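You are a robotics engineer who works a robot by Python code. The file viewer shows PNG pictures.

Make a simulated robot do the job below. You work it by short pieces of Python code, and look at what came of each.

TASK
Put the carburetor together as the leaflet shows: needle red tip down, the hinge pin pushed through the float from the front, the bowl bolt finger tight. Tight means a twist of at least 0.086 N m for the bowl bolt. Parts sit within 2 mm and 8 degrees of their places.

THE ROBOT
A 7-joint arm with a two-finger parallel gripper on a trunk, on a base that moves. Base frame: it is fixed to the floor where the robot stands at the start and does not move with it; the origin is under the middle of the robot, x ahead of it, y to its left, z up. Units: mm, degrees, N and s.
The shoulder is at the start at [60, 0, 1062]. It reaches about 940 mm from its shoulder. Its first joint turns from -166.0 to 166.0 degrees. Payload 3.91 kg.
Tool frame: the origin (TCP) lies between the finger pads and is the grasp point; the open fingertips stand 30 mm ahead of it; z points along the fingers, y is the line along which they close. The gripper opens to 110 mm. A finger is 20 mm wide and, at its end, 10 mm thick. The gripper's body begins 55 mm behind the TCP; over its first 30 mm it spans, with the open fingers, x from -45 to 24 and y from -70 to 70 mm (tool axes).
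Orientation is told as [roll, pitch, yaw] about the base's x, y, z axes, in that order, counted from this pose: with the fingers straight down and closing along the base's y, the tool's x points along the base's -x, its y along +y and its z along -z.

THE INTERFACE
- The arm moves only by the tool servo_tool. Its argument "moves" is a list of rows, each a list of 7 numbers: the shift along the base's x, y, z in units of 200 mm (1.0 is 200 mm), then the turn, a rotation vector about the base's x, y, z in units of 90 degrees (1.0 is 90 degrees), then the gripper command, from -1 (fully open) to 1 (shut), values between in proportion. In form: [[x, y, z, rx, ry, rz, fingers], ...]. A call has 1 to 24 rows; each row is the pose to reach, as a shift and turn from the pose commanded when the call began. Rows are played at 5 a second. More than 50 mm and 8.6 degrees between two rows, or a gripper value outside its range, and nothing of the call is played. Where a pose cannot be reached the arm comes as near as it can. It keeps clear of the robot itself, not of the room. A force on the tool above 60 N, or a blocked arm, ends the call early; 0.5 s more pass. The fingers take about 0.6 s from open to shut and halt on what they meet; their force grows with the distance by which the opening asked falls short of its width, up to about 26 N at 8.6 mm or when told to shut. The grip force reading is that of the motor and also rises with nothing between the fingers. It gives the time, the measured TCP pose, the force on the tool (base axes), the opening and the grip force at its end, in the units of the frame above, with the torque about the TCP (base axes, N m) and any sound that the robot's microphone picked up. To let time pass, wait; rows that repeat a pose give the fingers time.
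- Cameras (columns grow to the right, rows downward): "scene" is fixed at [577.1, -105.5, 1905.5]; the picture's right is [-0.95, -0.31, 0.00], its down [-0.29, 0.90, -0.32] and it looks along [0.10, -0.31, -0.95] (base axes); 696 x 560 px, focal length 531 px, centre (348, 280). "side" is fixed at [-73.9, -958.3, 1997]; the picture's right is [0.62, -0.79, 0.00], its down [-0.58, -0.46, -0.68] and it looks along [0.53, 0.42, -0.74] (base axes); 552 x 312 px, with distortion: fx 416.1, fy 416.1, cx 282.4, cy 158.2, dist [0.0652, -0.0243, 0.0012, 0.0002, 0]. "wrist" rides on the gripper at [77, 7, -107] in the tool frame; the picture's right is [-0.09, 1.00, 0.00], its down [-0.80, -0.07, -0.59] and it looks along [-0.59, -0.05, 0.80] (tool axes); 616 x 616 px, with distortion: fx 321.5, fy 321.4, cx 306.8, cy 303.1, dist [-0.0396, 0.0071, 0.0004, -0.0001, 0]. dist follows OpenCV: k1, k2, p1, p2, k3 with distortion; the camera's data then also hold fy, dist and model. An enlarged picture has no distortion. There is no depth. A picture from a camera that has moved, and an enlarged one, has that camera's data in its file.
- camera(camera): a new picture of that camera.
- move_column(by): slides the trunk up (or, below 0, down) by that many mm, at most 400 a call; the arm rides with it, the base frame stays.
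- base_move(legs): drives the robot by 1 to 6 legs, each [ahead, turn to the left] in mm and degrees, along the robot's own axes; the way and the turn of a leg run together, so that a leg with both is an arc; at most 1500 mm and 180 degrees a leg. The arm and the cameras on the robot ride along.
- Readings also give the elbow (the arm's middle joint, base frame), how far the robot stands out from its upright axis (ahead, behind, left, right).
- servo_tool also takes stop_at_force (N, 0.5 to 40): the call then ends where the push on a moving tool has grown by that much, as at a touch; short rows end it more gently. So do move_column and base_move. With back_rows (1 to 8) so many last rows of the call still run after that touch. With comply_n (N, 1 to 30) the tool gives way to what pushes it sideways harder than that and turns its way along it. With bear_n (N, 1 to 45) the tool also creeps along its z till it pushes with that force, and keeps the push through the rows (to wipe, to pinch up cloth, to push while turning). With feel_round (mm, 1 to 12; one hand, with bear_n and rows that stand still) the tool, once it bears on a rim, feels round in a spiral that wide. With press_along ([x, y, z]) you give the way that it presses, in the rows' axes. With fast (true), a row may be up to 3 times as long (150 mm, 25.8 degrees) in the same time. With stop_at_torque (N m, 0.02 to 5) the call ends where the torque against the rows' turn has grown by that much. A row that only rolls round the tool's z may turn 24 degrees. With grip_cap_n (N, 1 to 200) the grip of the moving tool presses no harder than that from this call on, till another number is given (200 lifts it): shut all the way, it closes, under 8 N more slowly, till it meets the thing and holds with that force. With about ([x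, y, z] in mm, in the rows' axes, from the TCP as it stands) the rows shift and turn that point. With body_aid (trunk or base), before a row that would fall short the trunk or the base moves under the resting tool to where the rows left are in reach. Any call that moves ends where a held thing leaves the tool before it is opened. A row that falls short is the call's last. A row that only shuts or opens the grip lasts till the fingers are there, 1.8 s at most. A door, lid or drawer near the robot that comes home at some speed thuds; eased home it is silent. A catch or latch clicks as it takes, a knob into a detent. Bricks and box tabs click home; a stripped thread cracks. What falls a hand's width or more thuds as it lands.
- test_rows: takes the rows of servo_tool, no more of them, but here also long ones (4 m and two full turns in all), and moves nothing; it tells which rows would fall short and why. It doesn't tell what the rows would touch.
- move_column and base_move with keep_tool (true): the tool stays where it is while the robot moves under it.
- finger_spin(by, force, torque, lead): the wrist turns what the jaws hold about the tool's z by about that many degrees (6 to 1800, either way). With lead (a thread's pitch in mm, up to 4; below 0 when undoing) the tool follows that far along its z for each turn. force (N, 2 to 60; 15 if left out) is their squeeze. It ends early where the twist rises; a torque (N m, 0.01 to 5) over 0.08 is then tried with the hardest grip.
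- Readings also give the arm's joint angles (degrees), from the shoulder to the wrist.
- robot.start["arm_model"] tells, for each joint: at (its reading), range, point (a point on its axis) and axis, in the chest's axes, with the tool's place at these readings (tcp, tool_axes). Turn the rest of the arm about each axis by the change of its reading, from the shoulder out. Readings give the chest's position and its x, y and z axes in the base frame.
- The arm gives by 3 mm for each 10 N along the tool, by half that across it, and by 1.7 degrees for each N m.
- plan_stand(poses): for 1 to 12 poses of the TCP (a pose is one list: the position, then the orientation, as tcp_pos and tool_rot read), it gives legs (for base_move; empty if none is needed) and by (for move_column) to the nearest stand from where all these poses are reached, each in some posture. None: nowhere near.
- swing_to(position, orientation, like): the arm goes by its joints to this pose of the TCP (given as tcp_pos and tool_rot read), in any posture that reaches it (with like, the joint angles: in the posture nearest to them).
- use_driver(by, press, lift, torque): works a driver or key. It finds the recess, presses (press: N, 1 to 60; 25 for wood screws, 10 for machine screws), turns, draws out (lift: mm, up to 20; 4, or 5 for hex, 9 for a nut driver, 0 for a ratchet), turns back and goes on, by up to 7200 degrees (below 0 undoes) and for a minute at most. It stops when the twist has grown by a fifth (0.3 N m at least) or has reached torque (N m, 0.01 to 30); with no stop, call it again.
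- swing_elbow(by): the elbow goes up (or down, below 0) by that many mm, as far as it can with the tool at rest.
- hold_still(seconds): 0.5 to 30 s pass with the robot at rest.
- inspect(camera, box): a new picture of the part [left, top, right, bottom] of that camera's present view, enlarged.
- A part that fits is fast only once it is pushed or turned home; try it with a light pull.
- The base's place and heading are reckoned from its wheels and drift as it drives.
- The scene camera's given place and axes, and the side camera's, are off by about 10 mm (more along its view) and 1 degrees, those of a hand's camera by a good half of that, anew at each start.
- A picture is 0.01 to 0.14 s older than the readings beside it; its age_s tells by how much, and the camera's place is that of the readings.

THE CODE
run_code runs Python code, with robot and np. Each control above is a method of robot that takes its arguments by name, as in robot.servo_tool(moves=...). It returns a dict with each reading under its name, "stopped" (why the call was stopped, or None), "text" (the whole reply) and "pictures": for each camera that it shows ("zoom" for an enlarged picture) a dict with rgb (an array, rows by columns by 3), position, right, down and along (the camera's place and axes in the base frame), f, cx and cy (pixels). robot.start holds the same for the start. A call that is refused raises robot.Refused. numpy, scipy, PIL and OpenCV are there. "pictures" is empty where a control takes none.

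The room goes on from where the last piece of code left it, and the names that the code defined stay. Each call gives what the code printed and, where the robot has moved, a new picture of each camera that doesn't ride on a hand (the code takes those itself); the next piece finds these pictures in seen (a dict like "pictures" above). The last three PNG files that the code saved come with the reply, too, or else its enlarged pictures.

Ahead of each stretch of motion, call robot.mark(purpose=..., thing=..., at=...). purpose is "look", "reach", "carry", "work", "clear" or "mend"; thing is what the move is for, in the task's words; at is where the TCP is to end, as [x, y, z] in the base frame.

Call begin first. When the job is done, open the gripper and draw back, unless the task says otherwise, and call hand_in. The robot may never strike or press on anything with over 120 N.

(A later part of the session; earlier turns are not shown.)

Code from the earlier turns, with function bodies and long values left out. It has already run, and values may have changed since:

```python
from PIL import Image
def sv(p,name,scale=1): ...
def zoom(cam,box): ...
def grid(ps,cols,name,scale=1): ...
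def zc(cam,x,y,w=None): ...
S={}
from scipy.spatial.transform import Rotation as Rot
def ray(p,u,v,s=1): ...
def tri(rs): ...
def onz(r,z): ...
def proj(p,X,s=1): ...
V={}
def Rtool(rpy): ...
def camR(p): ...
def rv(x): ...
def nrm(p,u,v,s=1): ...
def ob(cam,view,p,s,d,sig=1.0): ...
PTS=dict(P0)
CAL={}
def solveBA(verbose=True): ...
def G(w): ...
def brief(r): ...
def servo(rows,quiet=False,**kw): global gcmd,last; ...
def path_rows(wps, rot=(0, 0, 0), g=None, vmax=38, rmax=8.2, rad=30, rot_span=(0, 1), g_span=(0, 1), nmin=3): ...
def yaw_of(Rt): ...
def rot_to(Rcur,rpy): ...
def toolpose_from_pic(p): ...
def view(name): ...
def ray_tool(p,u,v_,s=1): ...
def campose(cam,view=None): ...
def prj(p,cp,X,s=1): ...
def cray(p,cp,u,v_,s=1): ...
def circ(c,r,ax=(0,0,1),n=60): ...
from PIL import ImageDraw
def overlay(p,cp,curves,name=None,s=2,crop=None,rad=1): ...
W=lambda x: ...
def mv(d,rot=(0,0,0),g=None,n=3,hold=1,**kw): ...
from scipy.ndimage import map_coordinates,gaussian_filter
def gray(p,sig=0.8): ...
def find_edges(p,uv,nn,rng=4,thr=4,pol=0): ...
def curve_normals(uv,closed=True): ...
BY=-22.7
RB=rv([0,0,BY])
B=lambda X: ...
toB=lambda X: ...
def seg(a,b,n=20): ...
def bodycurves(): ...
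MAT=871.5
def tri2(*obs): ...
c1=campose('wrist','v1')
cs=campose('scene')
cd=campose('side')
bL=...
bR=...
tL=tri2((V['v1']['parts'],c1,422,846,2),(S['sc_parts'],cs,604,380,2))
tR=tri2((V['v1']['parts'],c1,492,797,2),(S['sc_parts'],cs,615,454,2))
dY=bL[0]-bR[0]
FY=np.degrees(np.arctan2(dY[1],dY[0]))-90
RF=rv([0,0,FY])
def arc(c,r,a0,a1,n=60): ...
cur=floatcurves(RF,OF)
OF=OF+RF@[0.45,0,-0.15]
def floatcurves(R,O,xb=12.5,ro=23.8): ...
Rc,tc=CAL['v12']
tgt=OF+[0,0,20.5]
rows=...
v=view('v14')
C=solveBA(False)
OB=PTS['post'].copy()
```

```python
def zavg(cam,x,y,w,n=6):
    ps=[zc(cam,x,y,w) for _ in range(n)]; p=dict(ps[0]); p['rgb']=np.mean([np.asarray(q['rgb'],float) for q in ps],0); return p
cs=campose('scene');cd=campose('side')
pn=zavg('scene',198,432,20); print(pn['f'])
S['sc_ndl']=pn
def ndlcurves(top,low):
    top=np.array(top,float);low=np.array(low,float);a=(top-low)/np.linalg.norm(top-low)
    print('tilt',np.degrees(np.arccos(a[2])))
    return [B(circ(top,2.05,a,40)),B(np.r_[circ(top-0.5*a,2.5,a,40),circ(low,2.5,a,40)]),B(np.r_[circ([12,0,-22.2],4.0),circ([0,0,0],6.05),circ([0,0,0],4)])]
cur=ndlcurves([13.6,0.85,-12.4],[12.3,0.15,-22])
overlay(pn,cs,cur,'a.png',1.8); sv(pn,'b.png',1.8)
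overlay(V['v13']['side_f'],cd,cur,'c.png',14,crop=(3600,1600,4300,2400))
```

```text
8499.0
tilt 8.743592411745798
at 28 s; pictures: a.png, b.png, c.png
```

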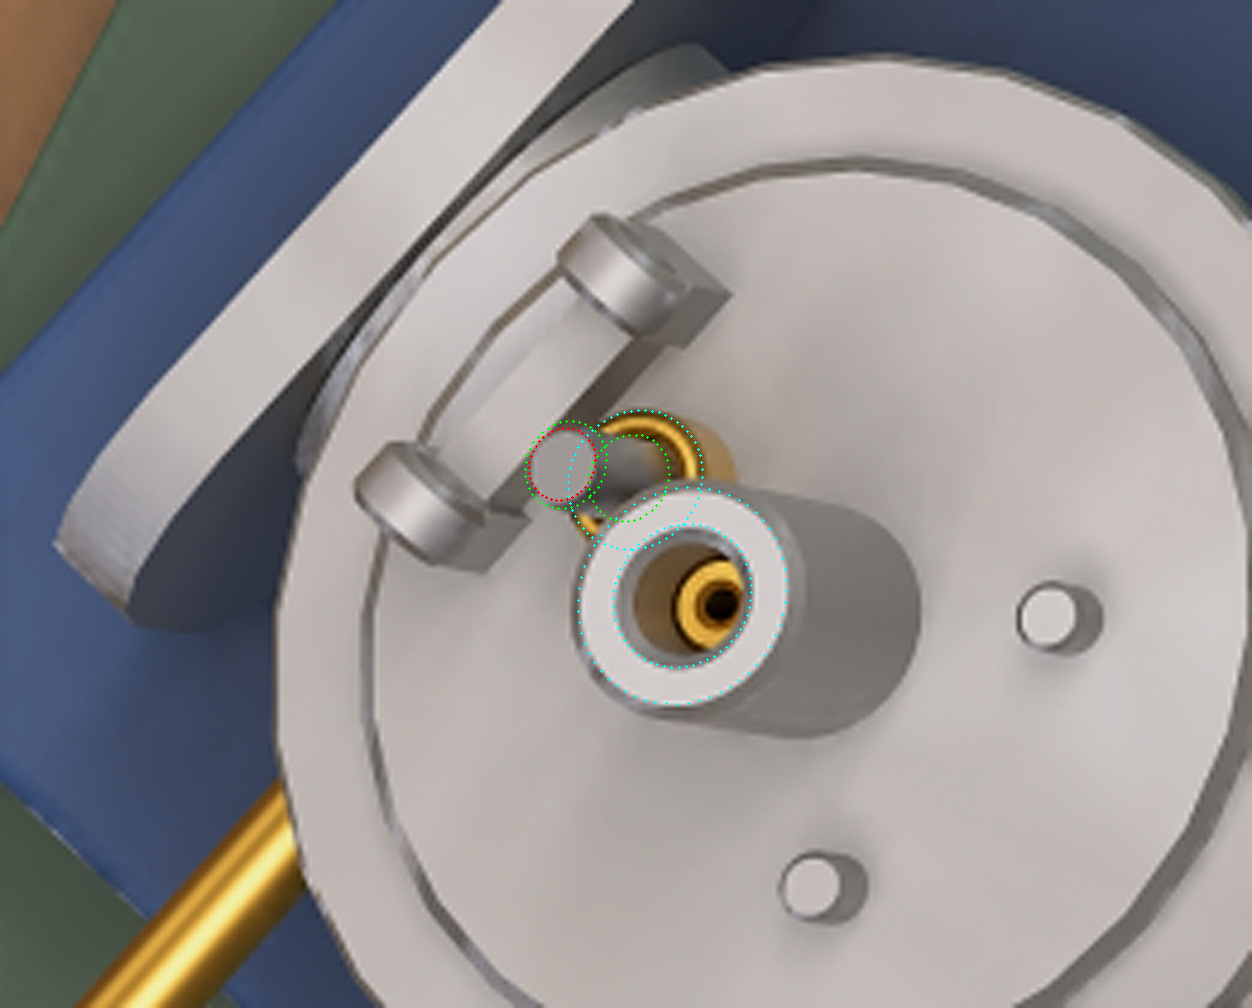

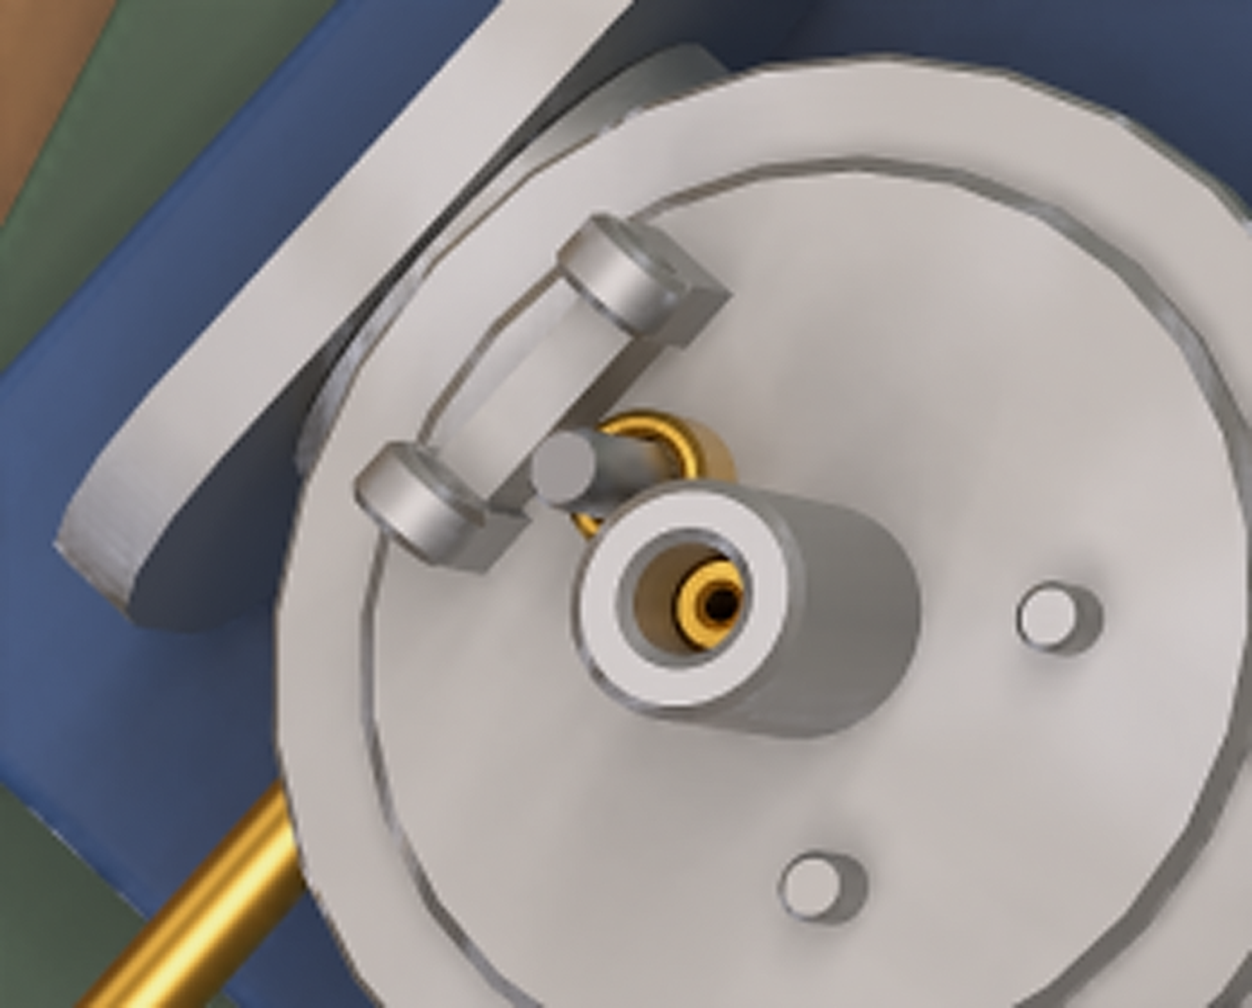

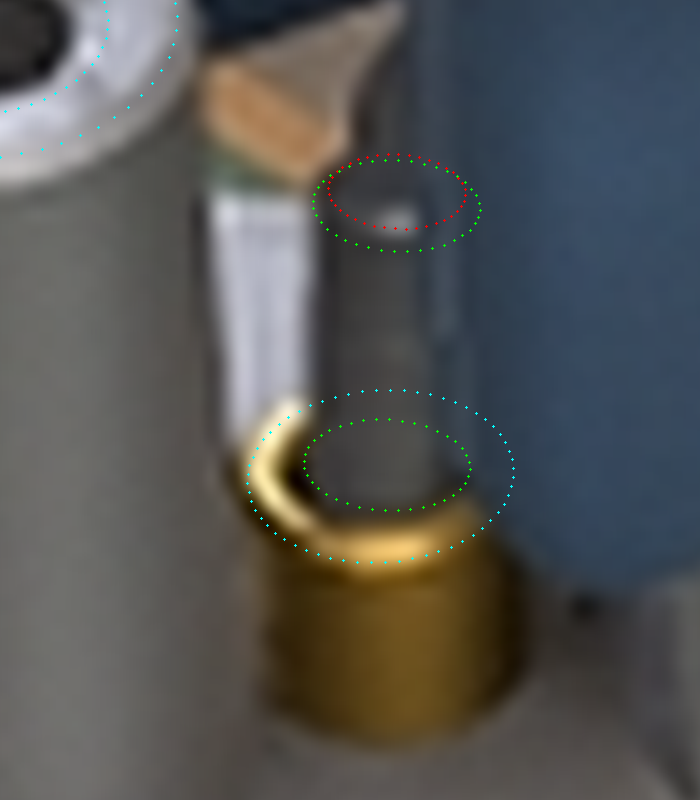

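```python
def sil(cp,a,b,r,side,n=15):
    a=np.array(a,float);b=np.array(b,float);ax=(b-a)/np.linalg.norm(b-a)
    nn=np.cross(ax,(a+b)/2-cp[1]);nn/=np.linalg.norm(nn)
    return seg(a,b,n)+side*r*nn
# side camera: left silhouette of needle and right silhouette of post
p=V['v13']['side_f']; g=np.asarray(p['rgb'],float).mean(2)
for y in range(127,145):
    row=g[y,276:284]; d=-np.diff(row); i=d.argmax()
    w_=np.clip(d[max(i-1,0):i+2],0,None); xs=np.arange(max(i-1,0),max(i-1,0)+len(w_))
    print(y,round(276+1+(w_*xs).sum()/w_.sum(),2),row.round(0))
print(prj(p,cd,B([[12,0,-12],[12,0,-22],[13,0,-12],[12,1,-12]])))
# top centre along each ray
for nm,pp,cp,u,w_,s in [('wrist',V['v13']['f'],campose('wrist','v13'),610,758,2),('scene',pn,cs,563,466,1.8)]:
    print(nm,[toB(onz(cray(pp,cp,u,w_,s),OB[2]+z)) for z in(-11,-12,-13)])
print('jet top',tri([cray(pn,cs,719,605,1.8),cray(V['v11']['f'],campose('wrist','v11'),604,477,2)])[0]-OB)
overlay(V['v13']['f'],campose('wrist','v13'),cur[:2],'a.png',8,crop=(2100,2750,2800,3350))
overlay(v['side_f'],cd,[],'b.png',8,crop=(1800,550,2950,1500))
overlay(V['v0']['parts'],campose('wrist','v0'),floatcurves(RF,OF),'c.png',6,crop=(1400,2100,2600,3100))
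```

```text
127 279.62 [ 91. 100. 113.  88.  47.  50.  57.  58.]
128 279.27 [138. 140. 130.  85.  50.  61.  61.  61.]
129 279.19 [184. 185. 162. 100.  52.  59.  68.  72.]
130 279.27 [175. 176. 159.  98.  46.  49.  63.  78.]
131 279.3 [173. 177. 161. 101.  46.  48.  52.  56.]
132 279.25 [185. 192. 170. 104.  46.  47.  52.  54.]
133 279.31 [189. 193. 175. 108.  45.  48.  55.  59.]
134 279.21 [187. 192. 169. 102.  49.  50.  55.  60.]
135 279.02 [186. 194. 158.  89.  51.  51.  57.  61.]
136 278.96 [185. 196. 156.  84.  50.  52.  60.  63.]
137 278.96 [183. 191. 151.  85.  51.  52.  58.  63.]
138 278.96 [179. 189. 152.  83.  52.  55.  60.  66.]
139 278.95 [181. 190. 150.  84.  51.  57.  63.  66.]
140 278.99 [180. 188. 153.  84.  50.  56.  61.  64.]
141 279.0 [178. 184. 149.  83.  49.  56.  61.  65.]
142 279.01 [173. 184. 150.  83.  47.  55.  63.  66.]
143 279.04 [171. 225. 190.  88.  47.  55.  63.  66.]
144 278.69 [208. 220. 149.  71.  52.  60.  65.  69.]
[[282.95 129.62]
 [284.35 147.98]
 [285.09 128.88]
 [281.91 128.28]]
wrist [array([ 12.83,   0.86, -11.  ]), array([ 13.36,   0.82, -12.  ]), array([ 13.89,   0.78, -13.  ])]
scene [array([ 13.22,   0.71, -11.  ]), array([ 13.46,   0.85, -12.  ]), array([ 13.7 ,   0.98, -13.  ])]
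jet top [-0.12  0.11 -7.73]
at 28 s; pictures: a.png, b.png, c.png
```

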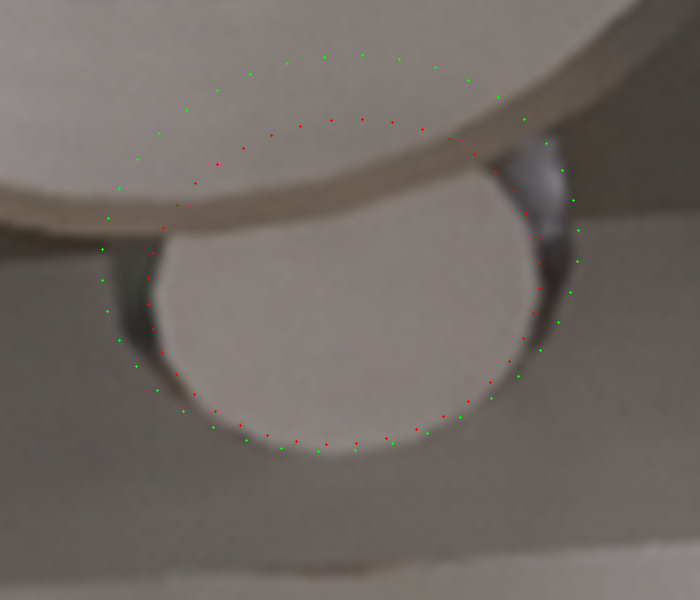

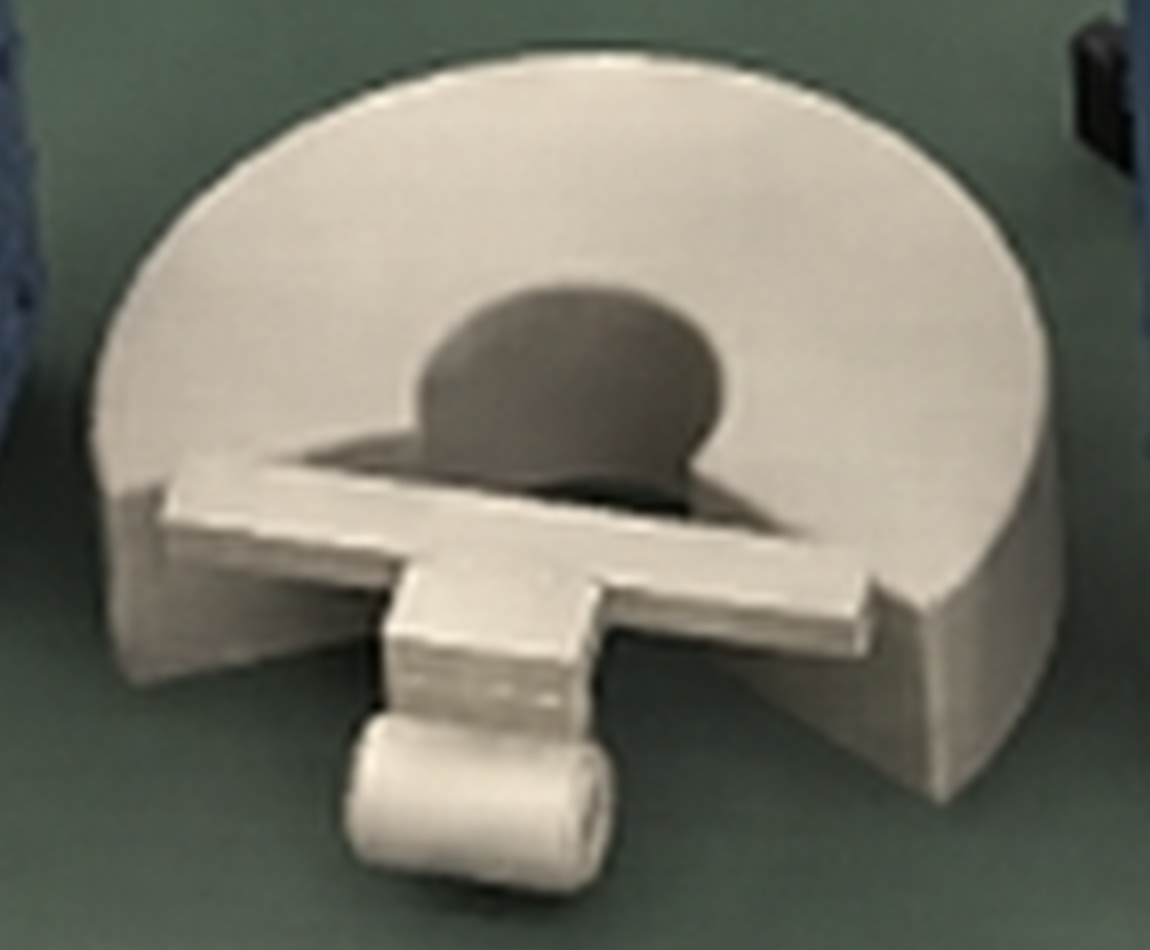

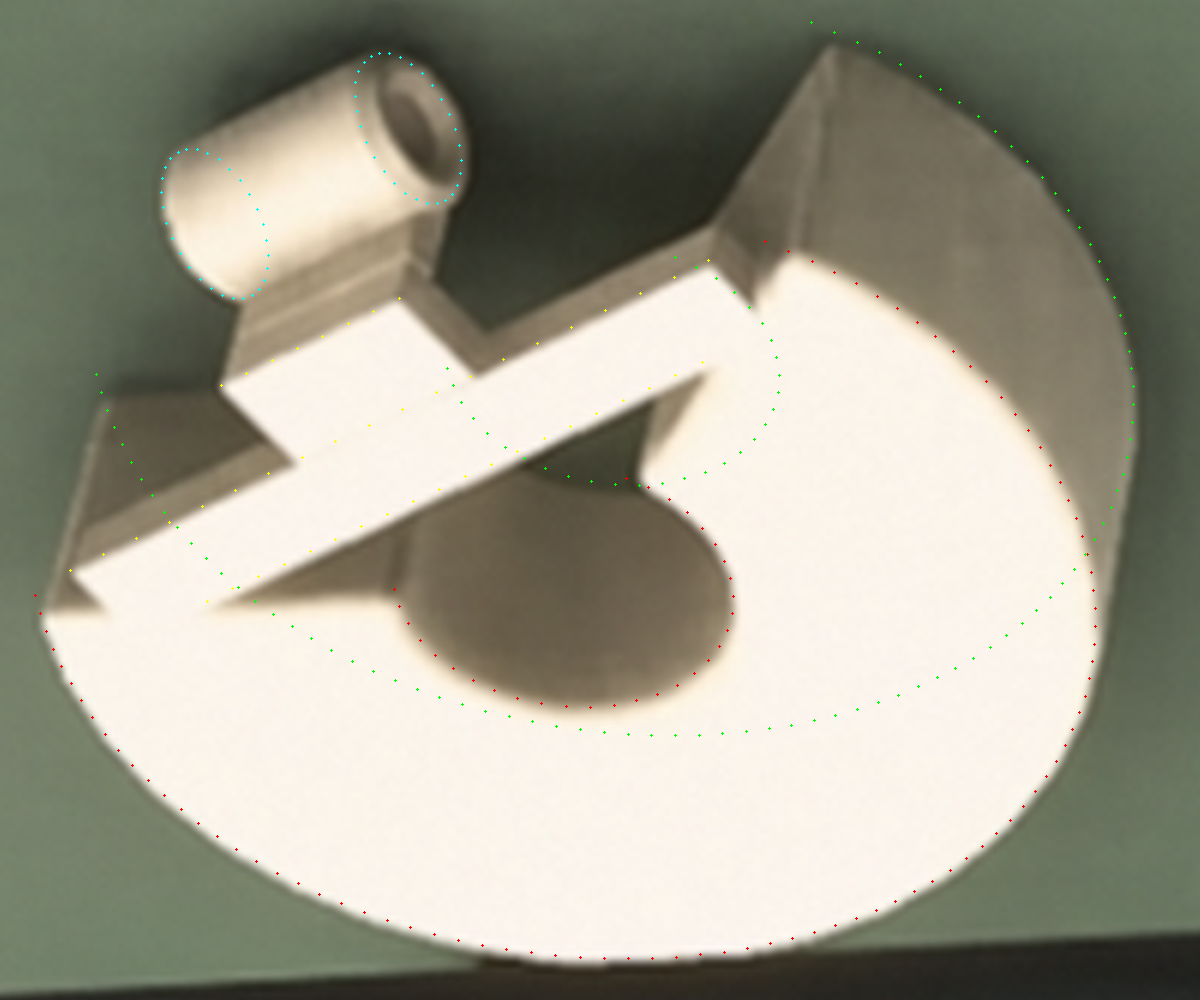

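```python
p=V['v9']['f'];cp=campose('wrist','v9')
zr=PTS['rkA'][2]
print('rack hole',np.linalg.norm(onz(cray(p,cp,551,584,2),zr)-onz(cray(p,cp,682.5,584,2),zr)),'needle',np.linalg.norm(onz(cray(p,cp,558.5,720,2),888.9)-onz(cray(p,cp,677.5,720,2),888.9)), 'top',np.linalg.norm(onz(cray(p,cp,568.5,729,2),889.4)-onz(cray(p,cp,667.5,729,2),889.4)),PTS['needle'],zr)
p=V['v12']['f'];cp=campose('wrist','v12')
print('post bore',np.linalg.norm(onz(cray(p,cp,489,577,2),OB[2]-0.8)-onz(cray(p,cp,657,577,2),OB[2]-0.8)))
p=V['v2']['f'];cp=campose('wrist','v2')
print('jet',np.linalg.norm(onz(cray(p,cp,544,405,2),892)-onz(cray(p,cp,664,405,2),892)))
cur=[B(circ([12,0,-22.3],2.75,n=36)),B(circ([12,0,-28.8],2.75,n=36)),B(circ([12,0,-22.2],4,n=36))]
c0=prj(S['sc_body'],cs,B([12,0,-24]),20)[0].astype(int)
im=overlay(S['sc_body'],cs,cur,None,20,crop=(c0[0]-450,c0[1]-400,c0[0]+450,c0[1]+400),rad=2);im.save('a.png')
c0=prj(S['side_body'],cd,B([12,0,-24]),20)[0].astype(int)
ims=[overlay(pp,cd,cur,None,20,crop=tuple(np.r_[prj(pp,cd,B([12,0,-24]),20)[0].astype(int)-300,prj(pp,cd,B([12,0,-24]),20)[0].astype(int)+300]),rad=2) for pp in (S['side_body'],V['v8']['side_f'])]
grid([{'rgb':np.array(i)} for i in ims],2,'b.png')
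pl=zavg('scene',394,52,30,3); pl2=zavg('side',428,190,20,3); grid([pl,pl2],2,'c.png',1.3)
```

```text
rack hole 5.7002202740253285 needle 4.856939210032905 top 4.03243865083472 [ 618.93 -215.84  889.61] 876.777401275651
post bore 6.26302756307859
jet 5.875872935777337
at 28 s; pictures: a.png, b.png, c.png
```

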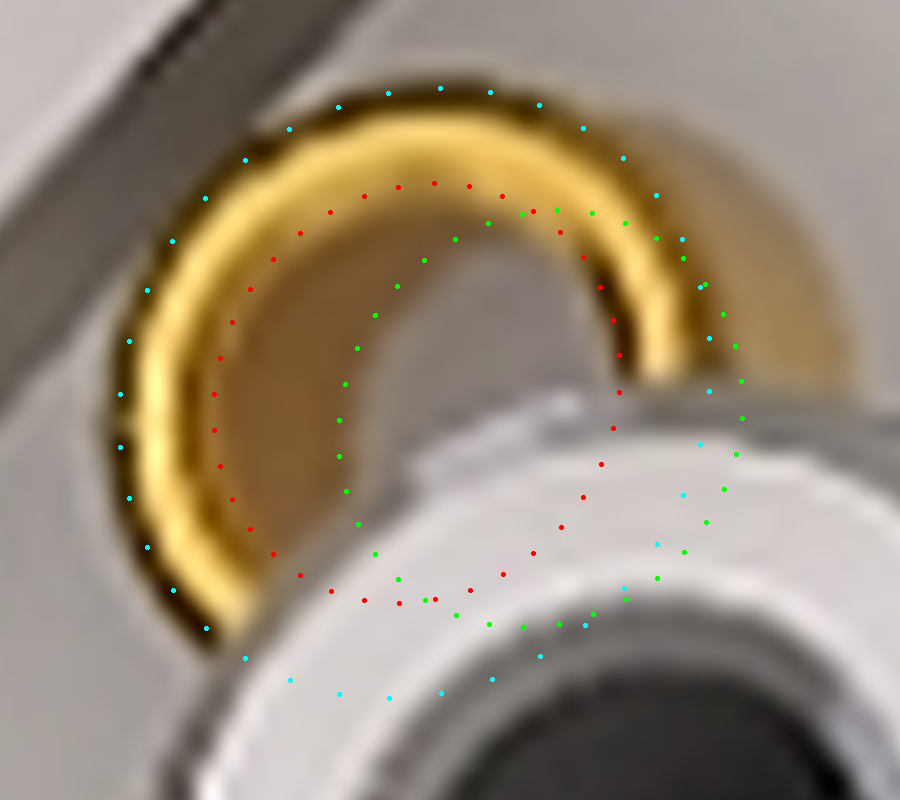

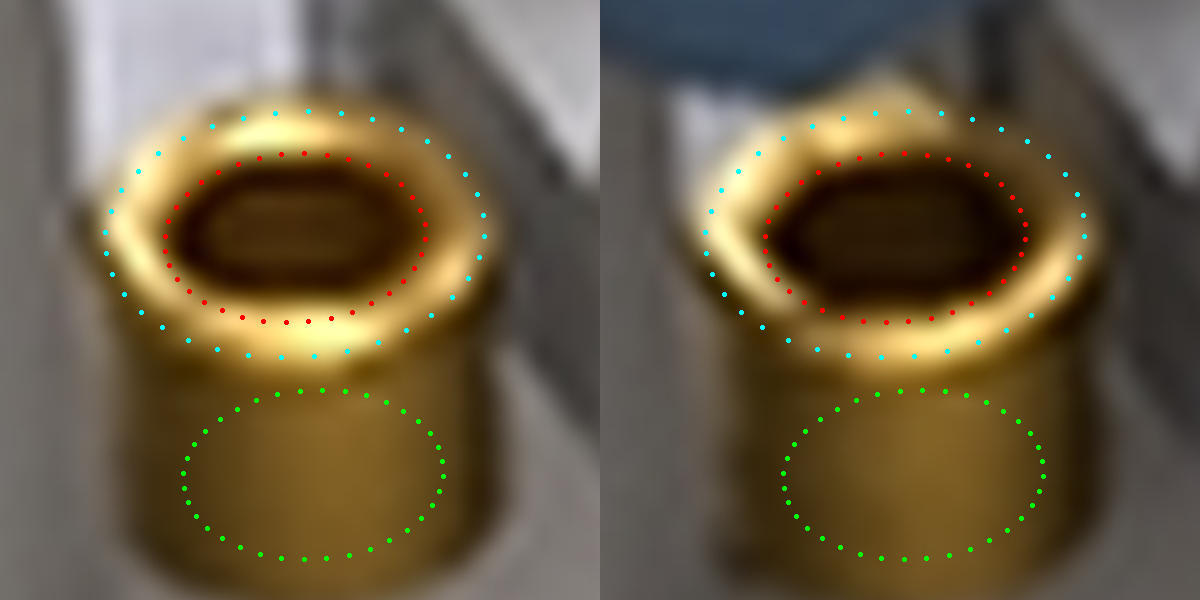

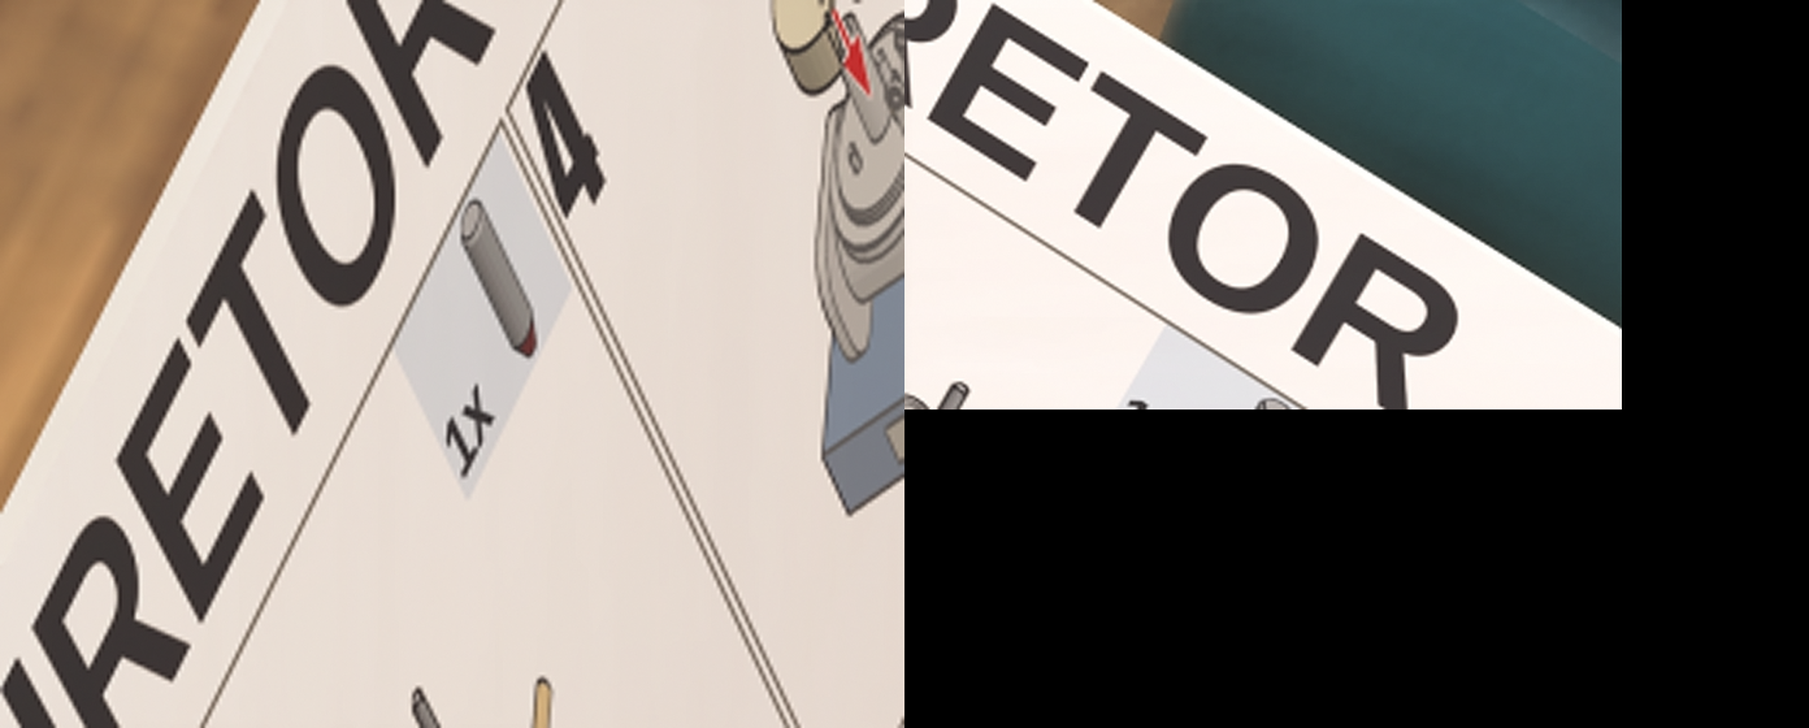

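```python
dY=PTS['bL']-PTS['bR']; FY=np.degrees(np.arctan2(dY[1],dY[0]))-90; RF=rv([0,0,FY]); OF=(PTS['bL']+PTS['bR'])/2-RF@[12.5,0,0]; print(FY,OF)
def rectify(p,cp,O,a,b,ra,rb,res=50):
    A,Bb=np.meshgrid(np.arange(ra[0],ra[1],1/res),np.arange(rb[1],rb[0],-1/res))
    X=O+A.ravel()[:,None]*a+Bb.ravel()[:,None]*b; uv=prj(p,cp,X)-0.5
    im=np.stack([map_coordinates(np.asarray(p['rgb'],float)[...,k],[uv[:,1],uv[:,0]],order=3) for k in range(3)],-1).reshape(A.shape+(3,))
    im=Image.fromarray(np.clip(im,0,255).astype(np.uint8)); d=ImageDraw.Draw(im)
    for x in range(int(np.ceil(ra[0])),int(ra[1])+1):
        d.text(((x-ra[0])*res-4,2),str(x),fill='cyan')
        for z in range(int(np.ceil(rb[0])),int(rb[1])+1):
            u,w_=(x-ra[0])*res,(rb[1]-z)*res; d.ellipse([u-1,w_-1,u+1,w_+1],fill='red')
    for z in range(int(np.ceil(rb[0])),int(rb[1])+1): d.text((2,(rb[1]-z)*res-5),str(z),fill='cyan')
    return {'rgb':np.array(im)}
ims=[rectify(V[k]['parts'],campose('wrist',k),OF+RF@[0,-5,0],RF[:,0],RF[:,2],(9,25),(-14,2),45) for k in('v0','v1')]
grid(ims,2,'a.png')
```

```text
-152.77016929702813 [ 678.85 -199.88  886.72]
at 28 s; pictures: a.png
```

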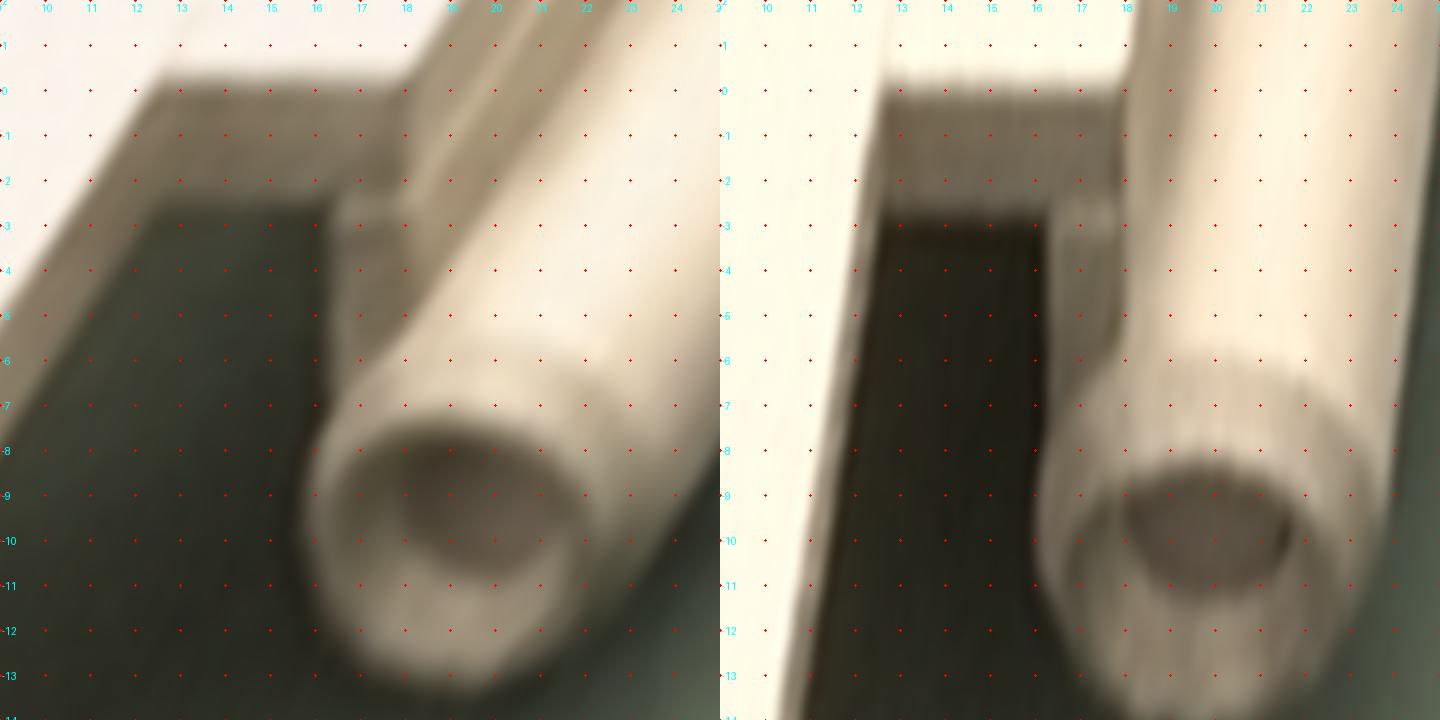

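```python
r=servo([[0,0,0,0,0,0,1]],grip_cap_n=10)
v=view('v15'); v['f']=zc('wrist',313,265,150); v['side_f']=zc('side',246,155,60)
sv(v['f'],'a.png',2)
```

```text
{'clock': 29.0, 'tcp_pos': [679.8, -200.7, 905.4], 'tool_rot': [-0.2, 0.4, -152.8], 'contact_force': [1.1, 0.5, -0.2], 'torque': [0.05, -0.02, -0.03], 'grip_width': 47.4, 'finger_force': 10.1, 'stopped': None} j [-0.9, 34.0, -33.9, 115.0, 30.0, 39.6, 100.4] chest [211.6, 0.0, 1062.4]
  | mean force: [0.04, 0.13, -0.05]
  | joints allow a turn about the tool's z of: [100.0, -350.0]
at 29 s; pictures: scene, side, a.png
```

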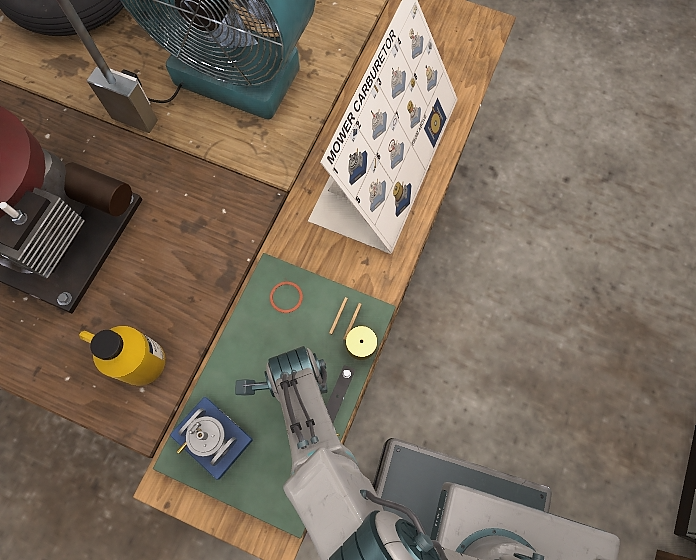

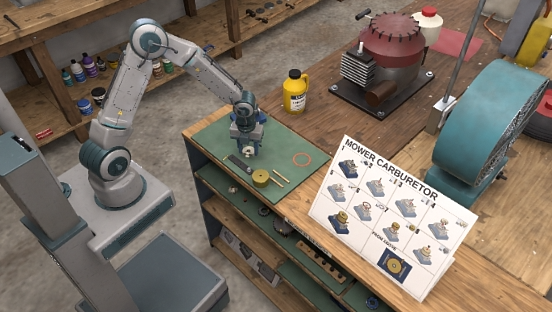

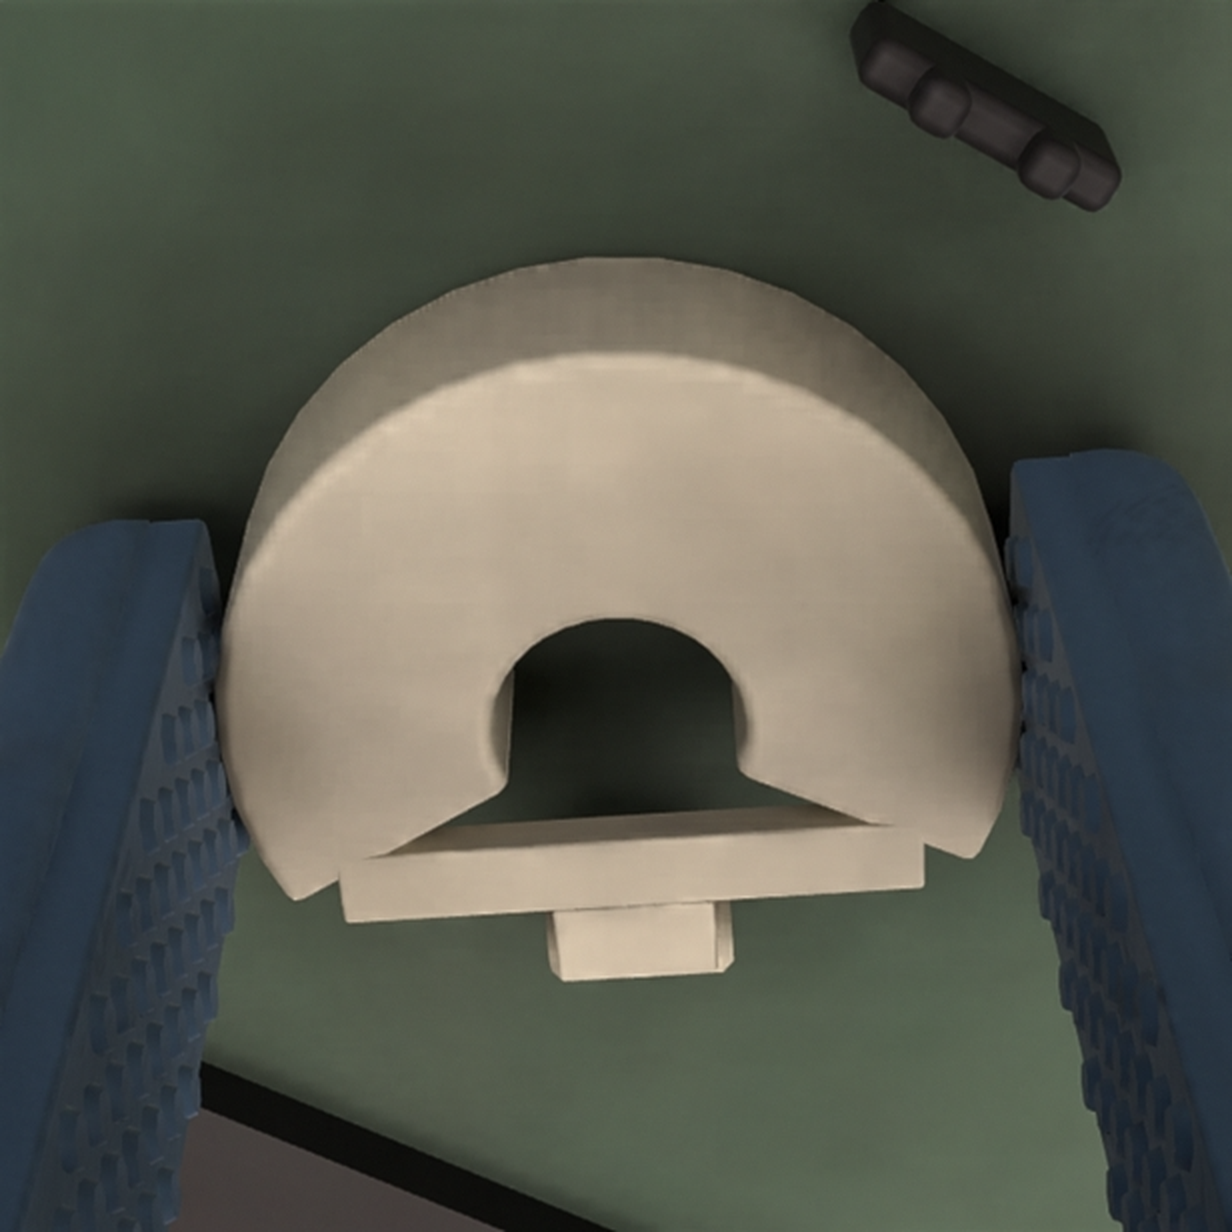

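```python
Rc,tc=CAL['v14']; cp=campose('wrist','v14')
a=onz(cray(v['f'],cp,923.5,886,2),PTS['bL'][2]+0.2);b=onz(cray(v['f'],cp,347,923,2),PTS['bR'][2]+0.2)
dY=a-b; FY2=np.degrees(np.arctan2(dY[1],dY[0]))-90; RF2=rv([0,0,FY2]); OF2=(a+b)/2-RF2@[12.5,0,0]
RFt=Rc.T@RF2; OFt=Rc.T@(OF2-tc); print(FY2,OFt,np.linalg.norm(dY))
Rg=RB@RFt.T; tgt=B([0.2,0,15+5])-Rg@OFt; rot=np.degrees(Rot.from_matrix(Rg@Rc.T).as_rotvec()); print(tgt,rot,yaw_of(Rg))
robot.mark(purpose='carry',thing='float',at=list(tgt-[0,0,28.7]))
rows=path_rows([[0,0,40],[35,30,tgt[2]+10-tc[2]],tgt+[0,0,12]-tc,tgt-tc],rot,rad=25,vmax=28,rmax=8.5,rot_span=(0.1,0.92));print(len(rows))
r=servo(rows+[rows[-1]] if len(rows)<24 else rows)
v=view('v16'); v['f']=zc('wrist',313,245,150); v['b']=zc('wrist',313,190,300); v['side_f']=zavg('side',249,106,60)
sv(v['f'],'a.png',2); sv(v['b'],'b.png',2); overlay(v['side_f'],campose('side'),[],'c.png',5,crop=(700,0,1900,1200))
```

```text
-152.4910950259577 [-0.47 -0.03 18.72] 35.67620573781903
[ 815.92  -77.4  1005.82] [  0.    -0.   129.79] [ -0.22   0.32 -23.01]
22
{'clock': 33.7, 'tcp_pos': [816.1, -76.3, 1006.9], 'tool_rot': [0.0, 0.3, -22.9], 'contact_force': [1.2, 0.4, -0.7], 'torque': [0.04, 0.0, -0.01], 'grip_width': 47.4, 'finger_force': 9.5, 'stopped': None} j [2.6, 32.3, -7.4, 89.9, 4.8, 58.5, 11.4] chest [211.7, 0.0, 1062.4]
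  | joints allow a turn about the tool's z of: [200.0, -230.0]
at 34 s; pictures: scene, side, a.png, b.png, c.png
```

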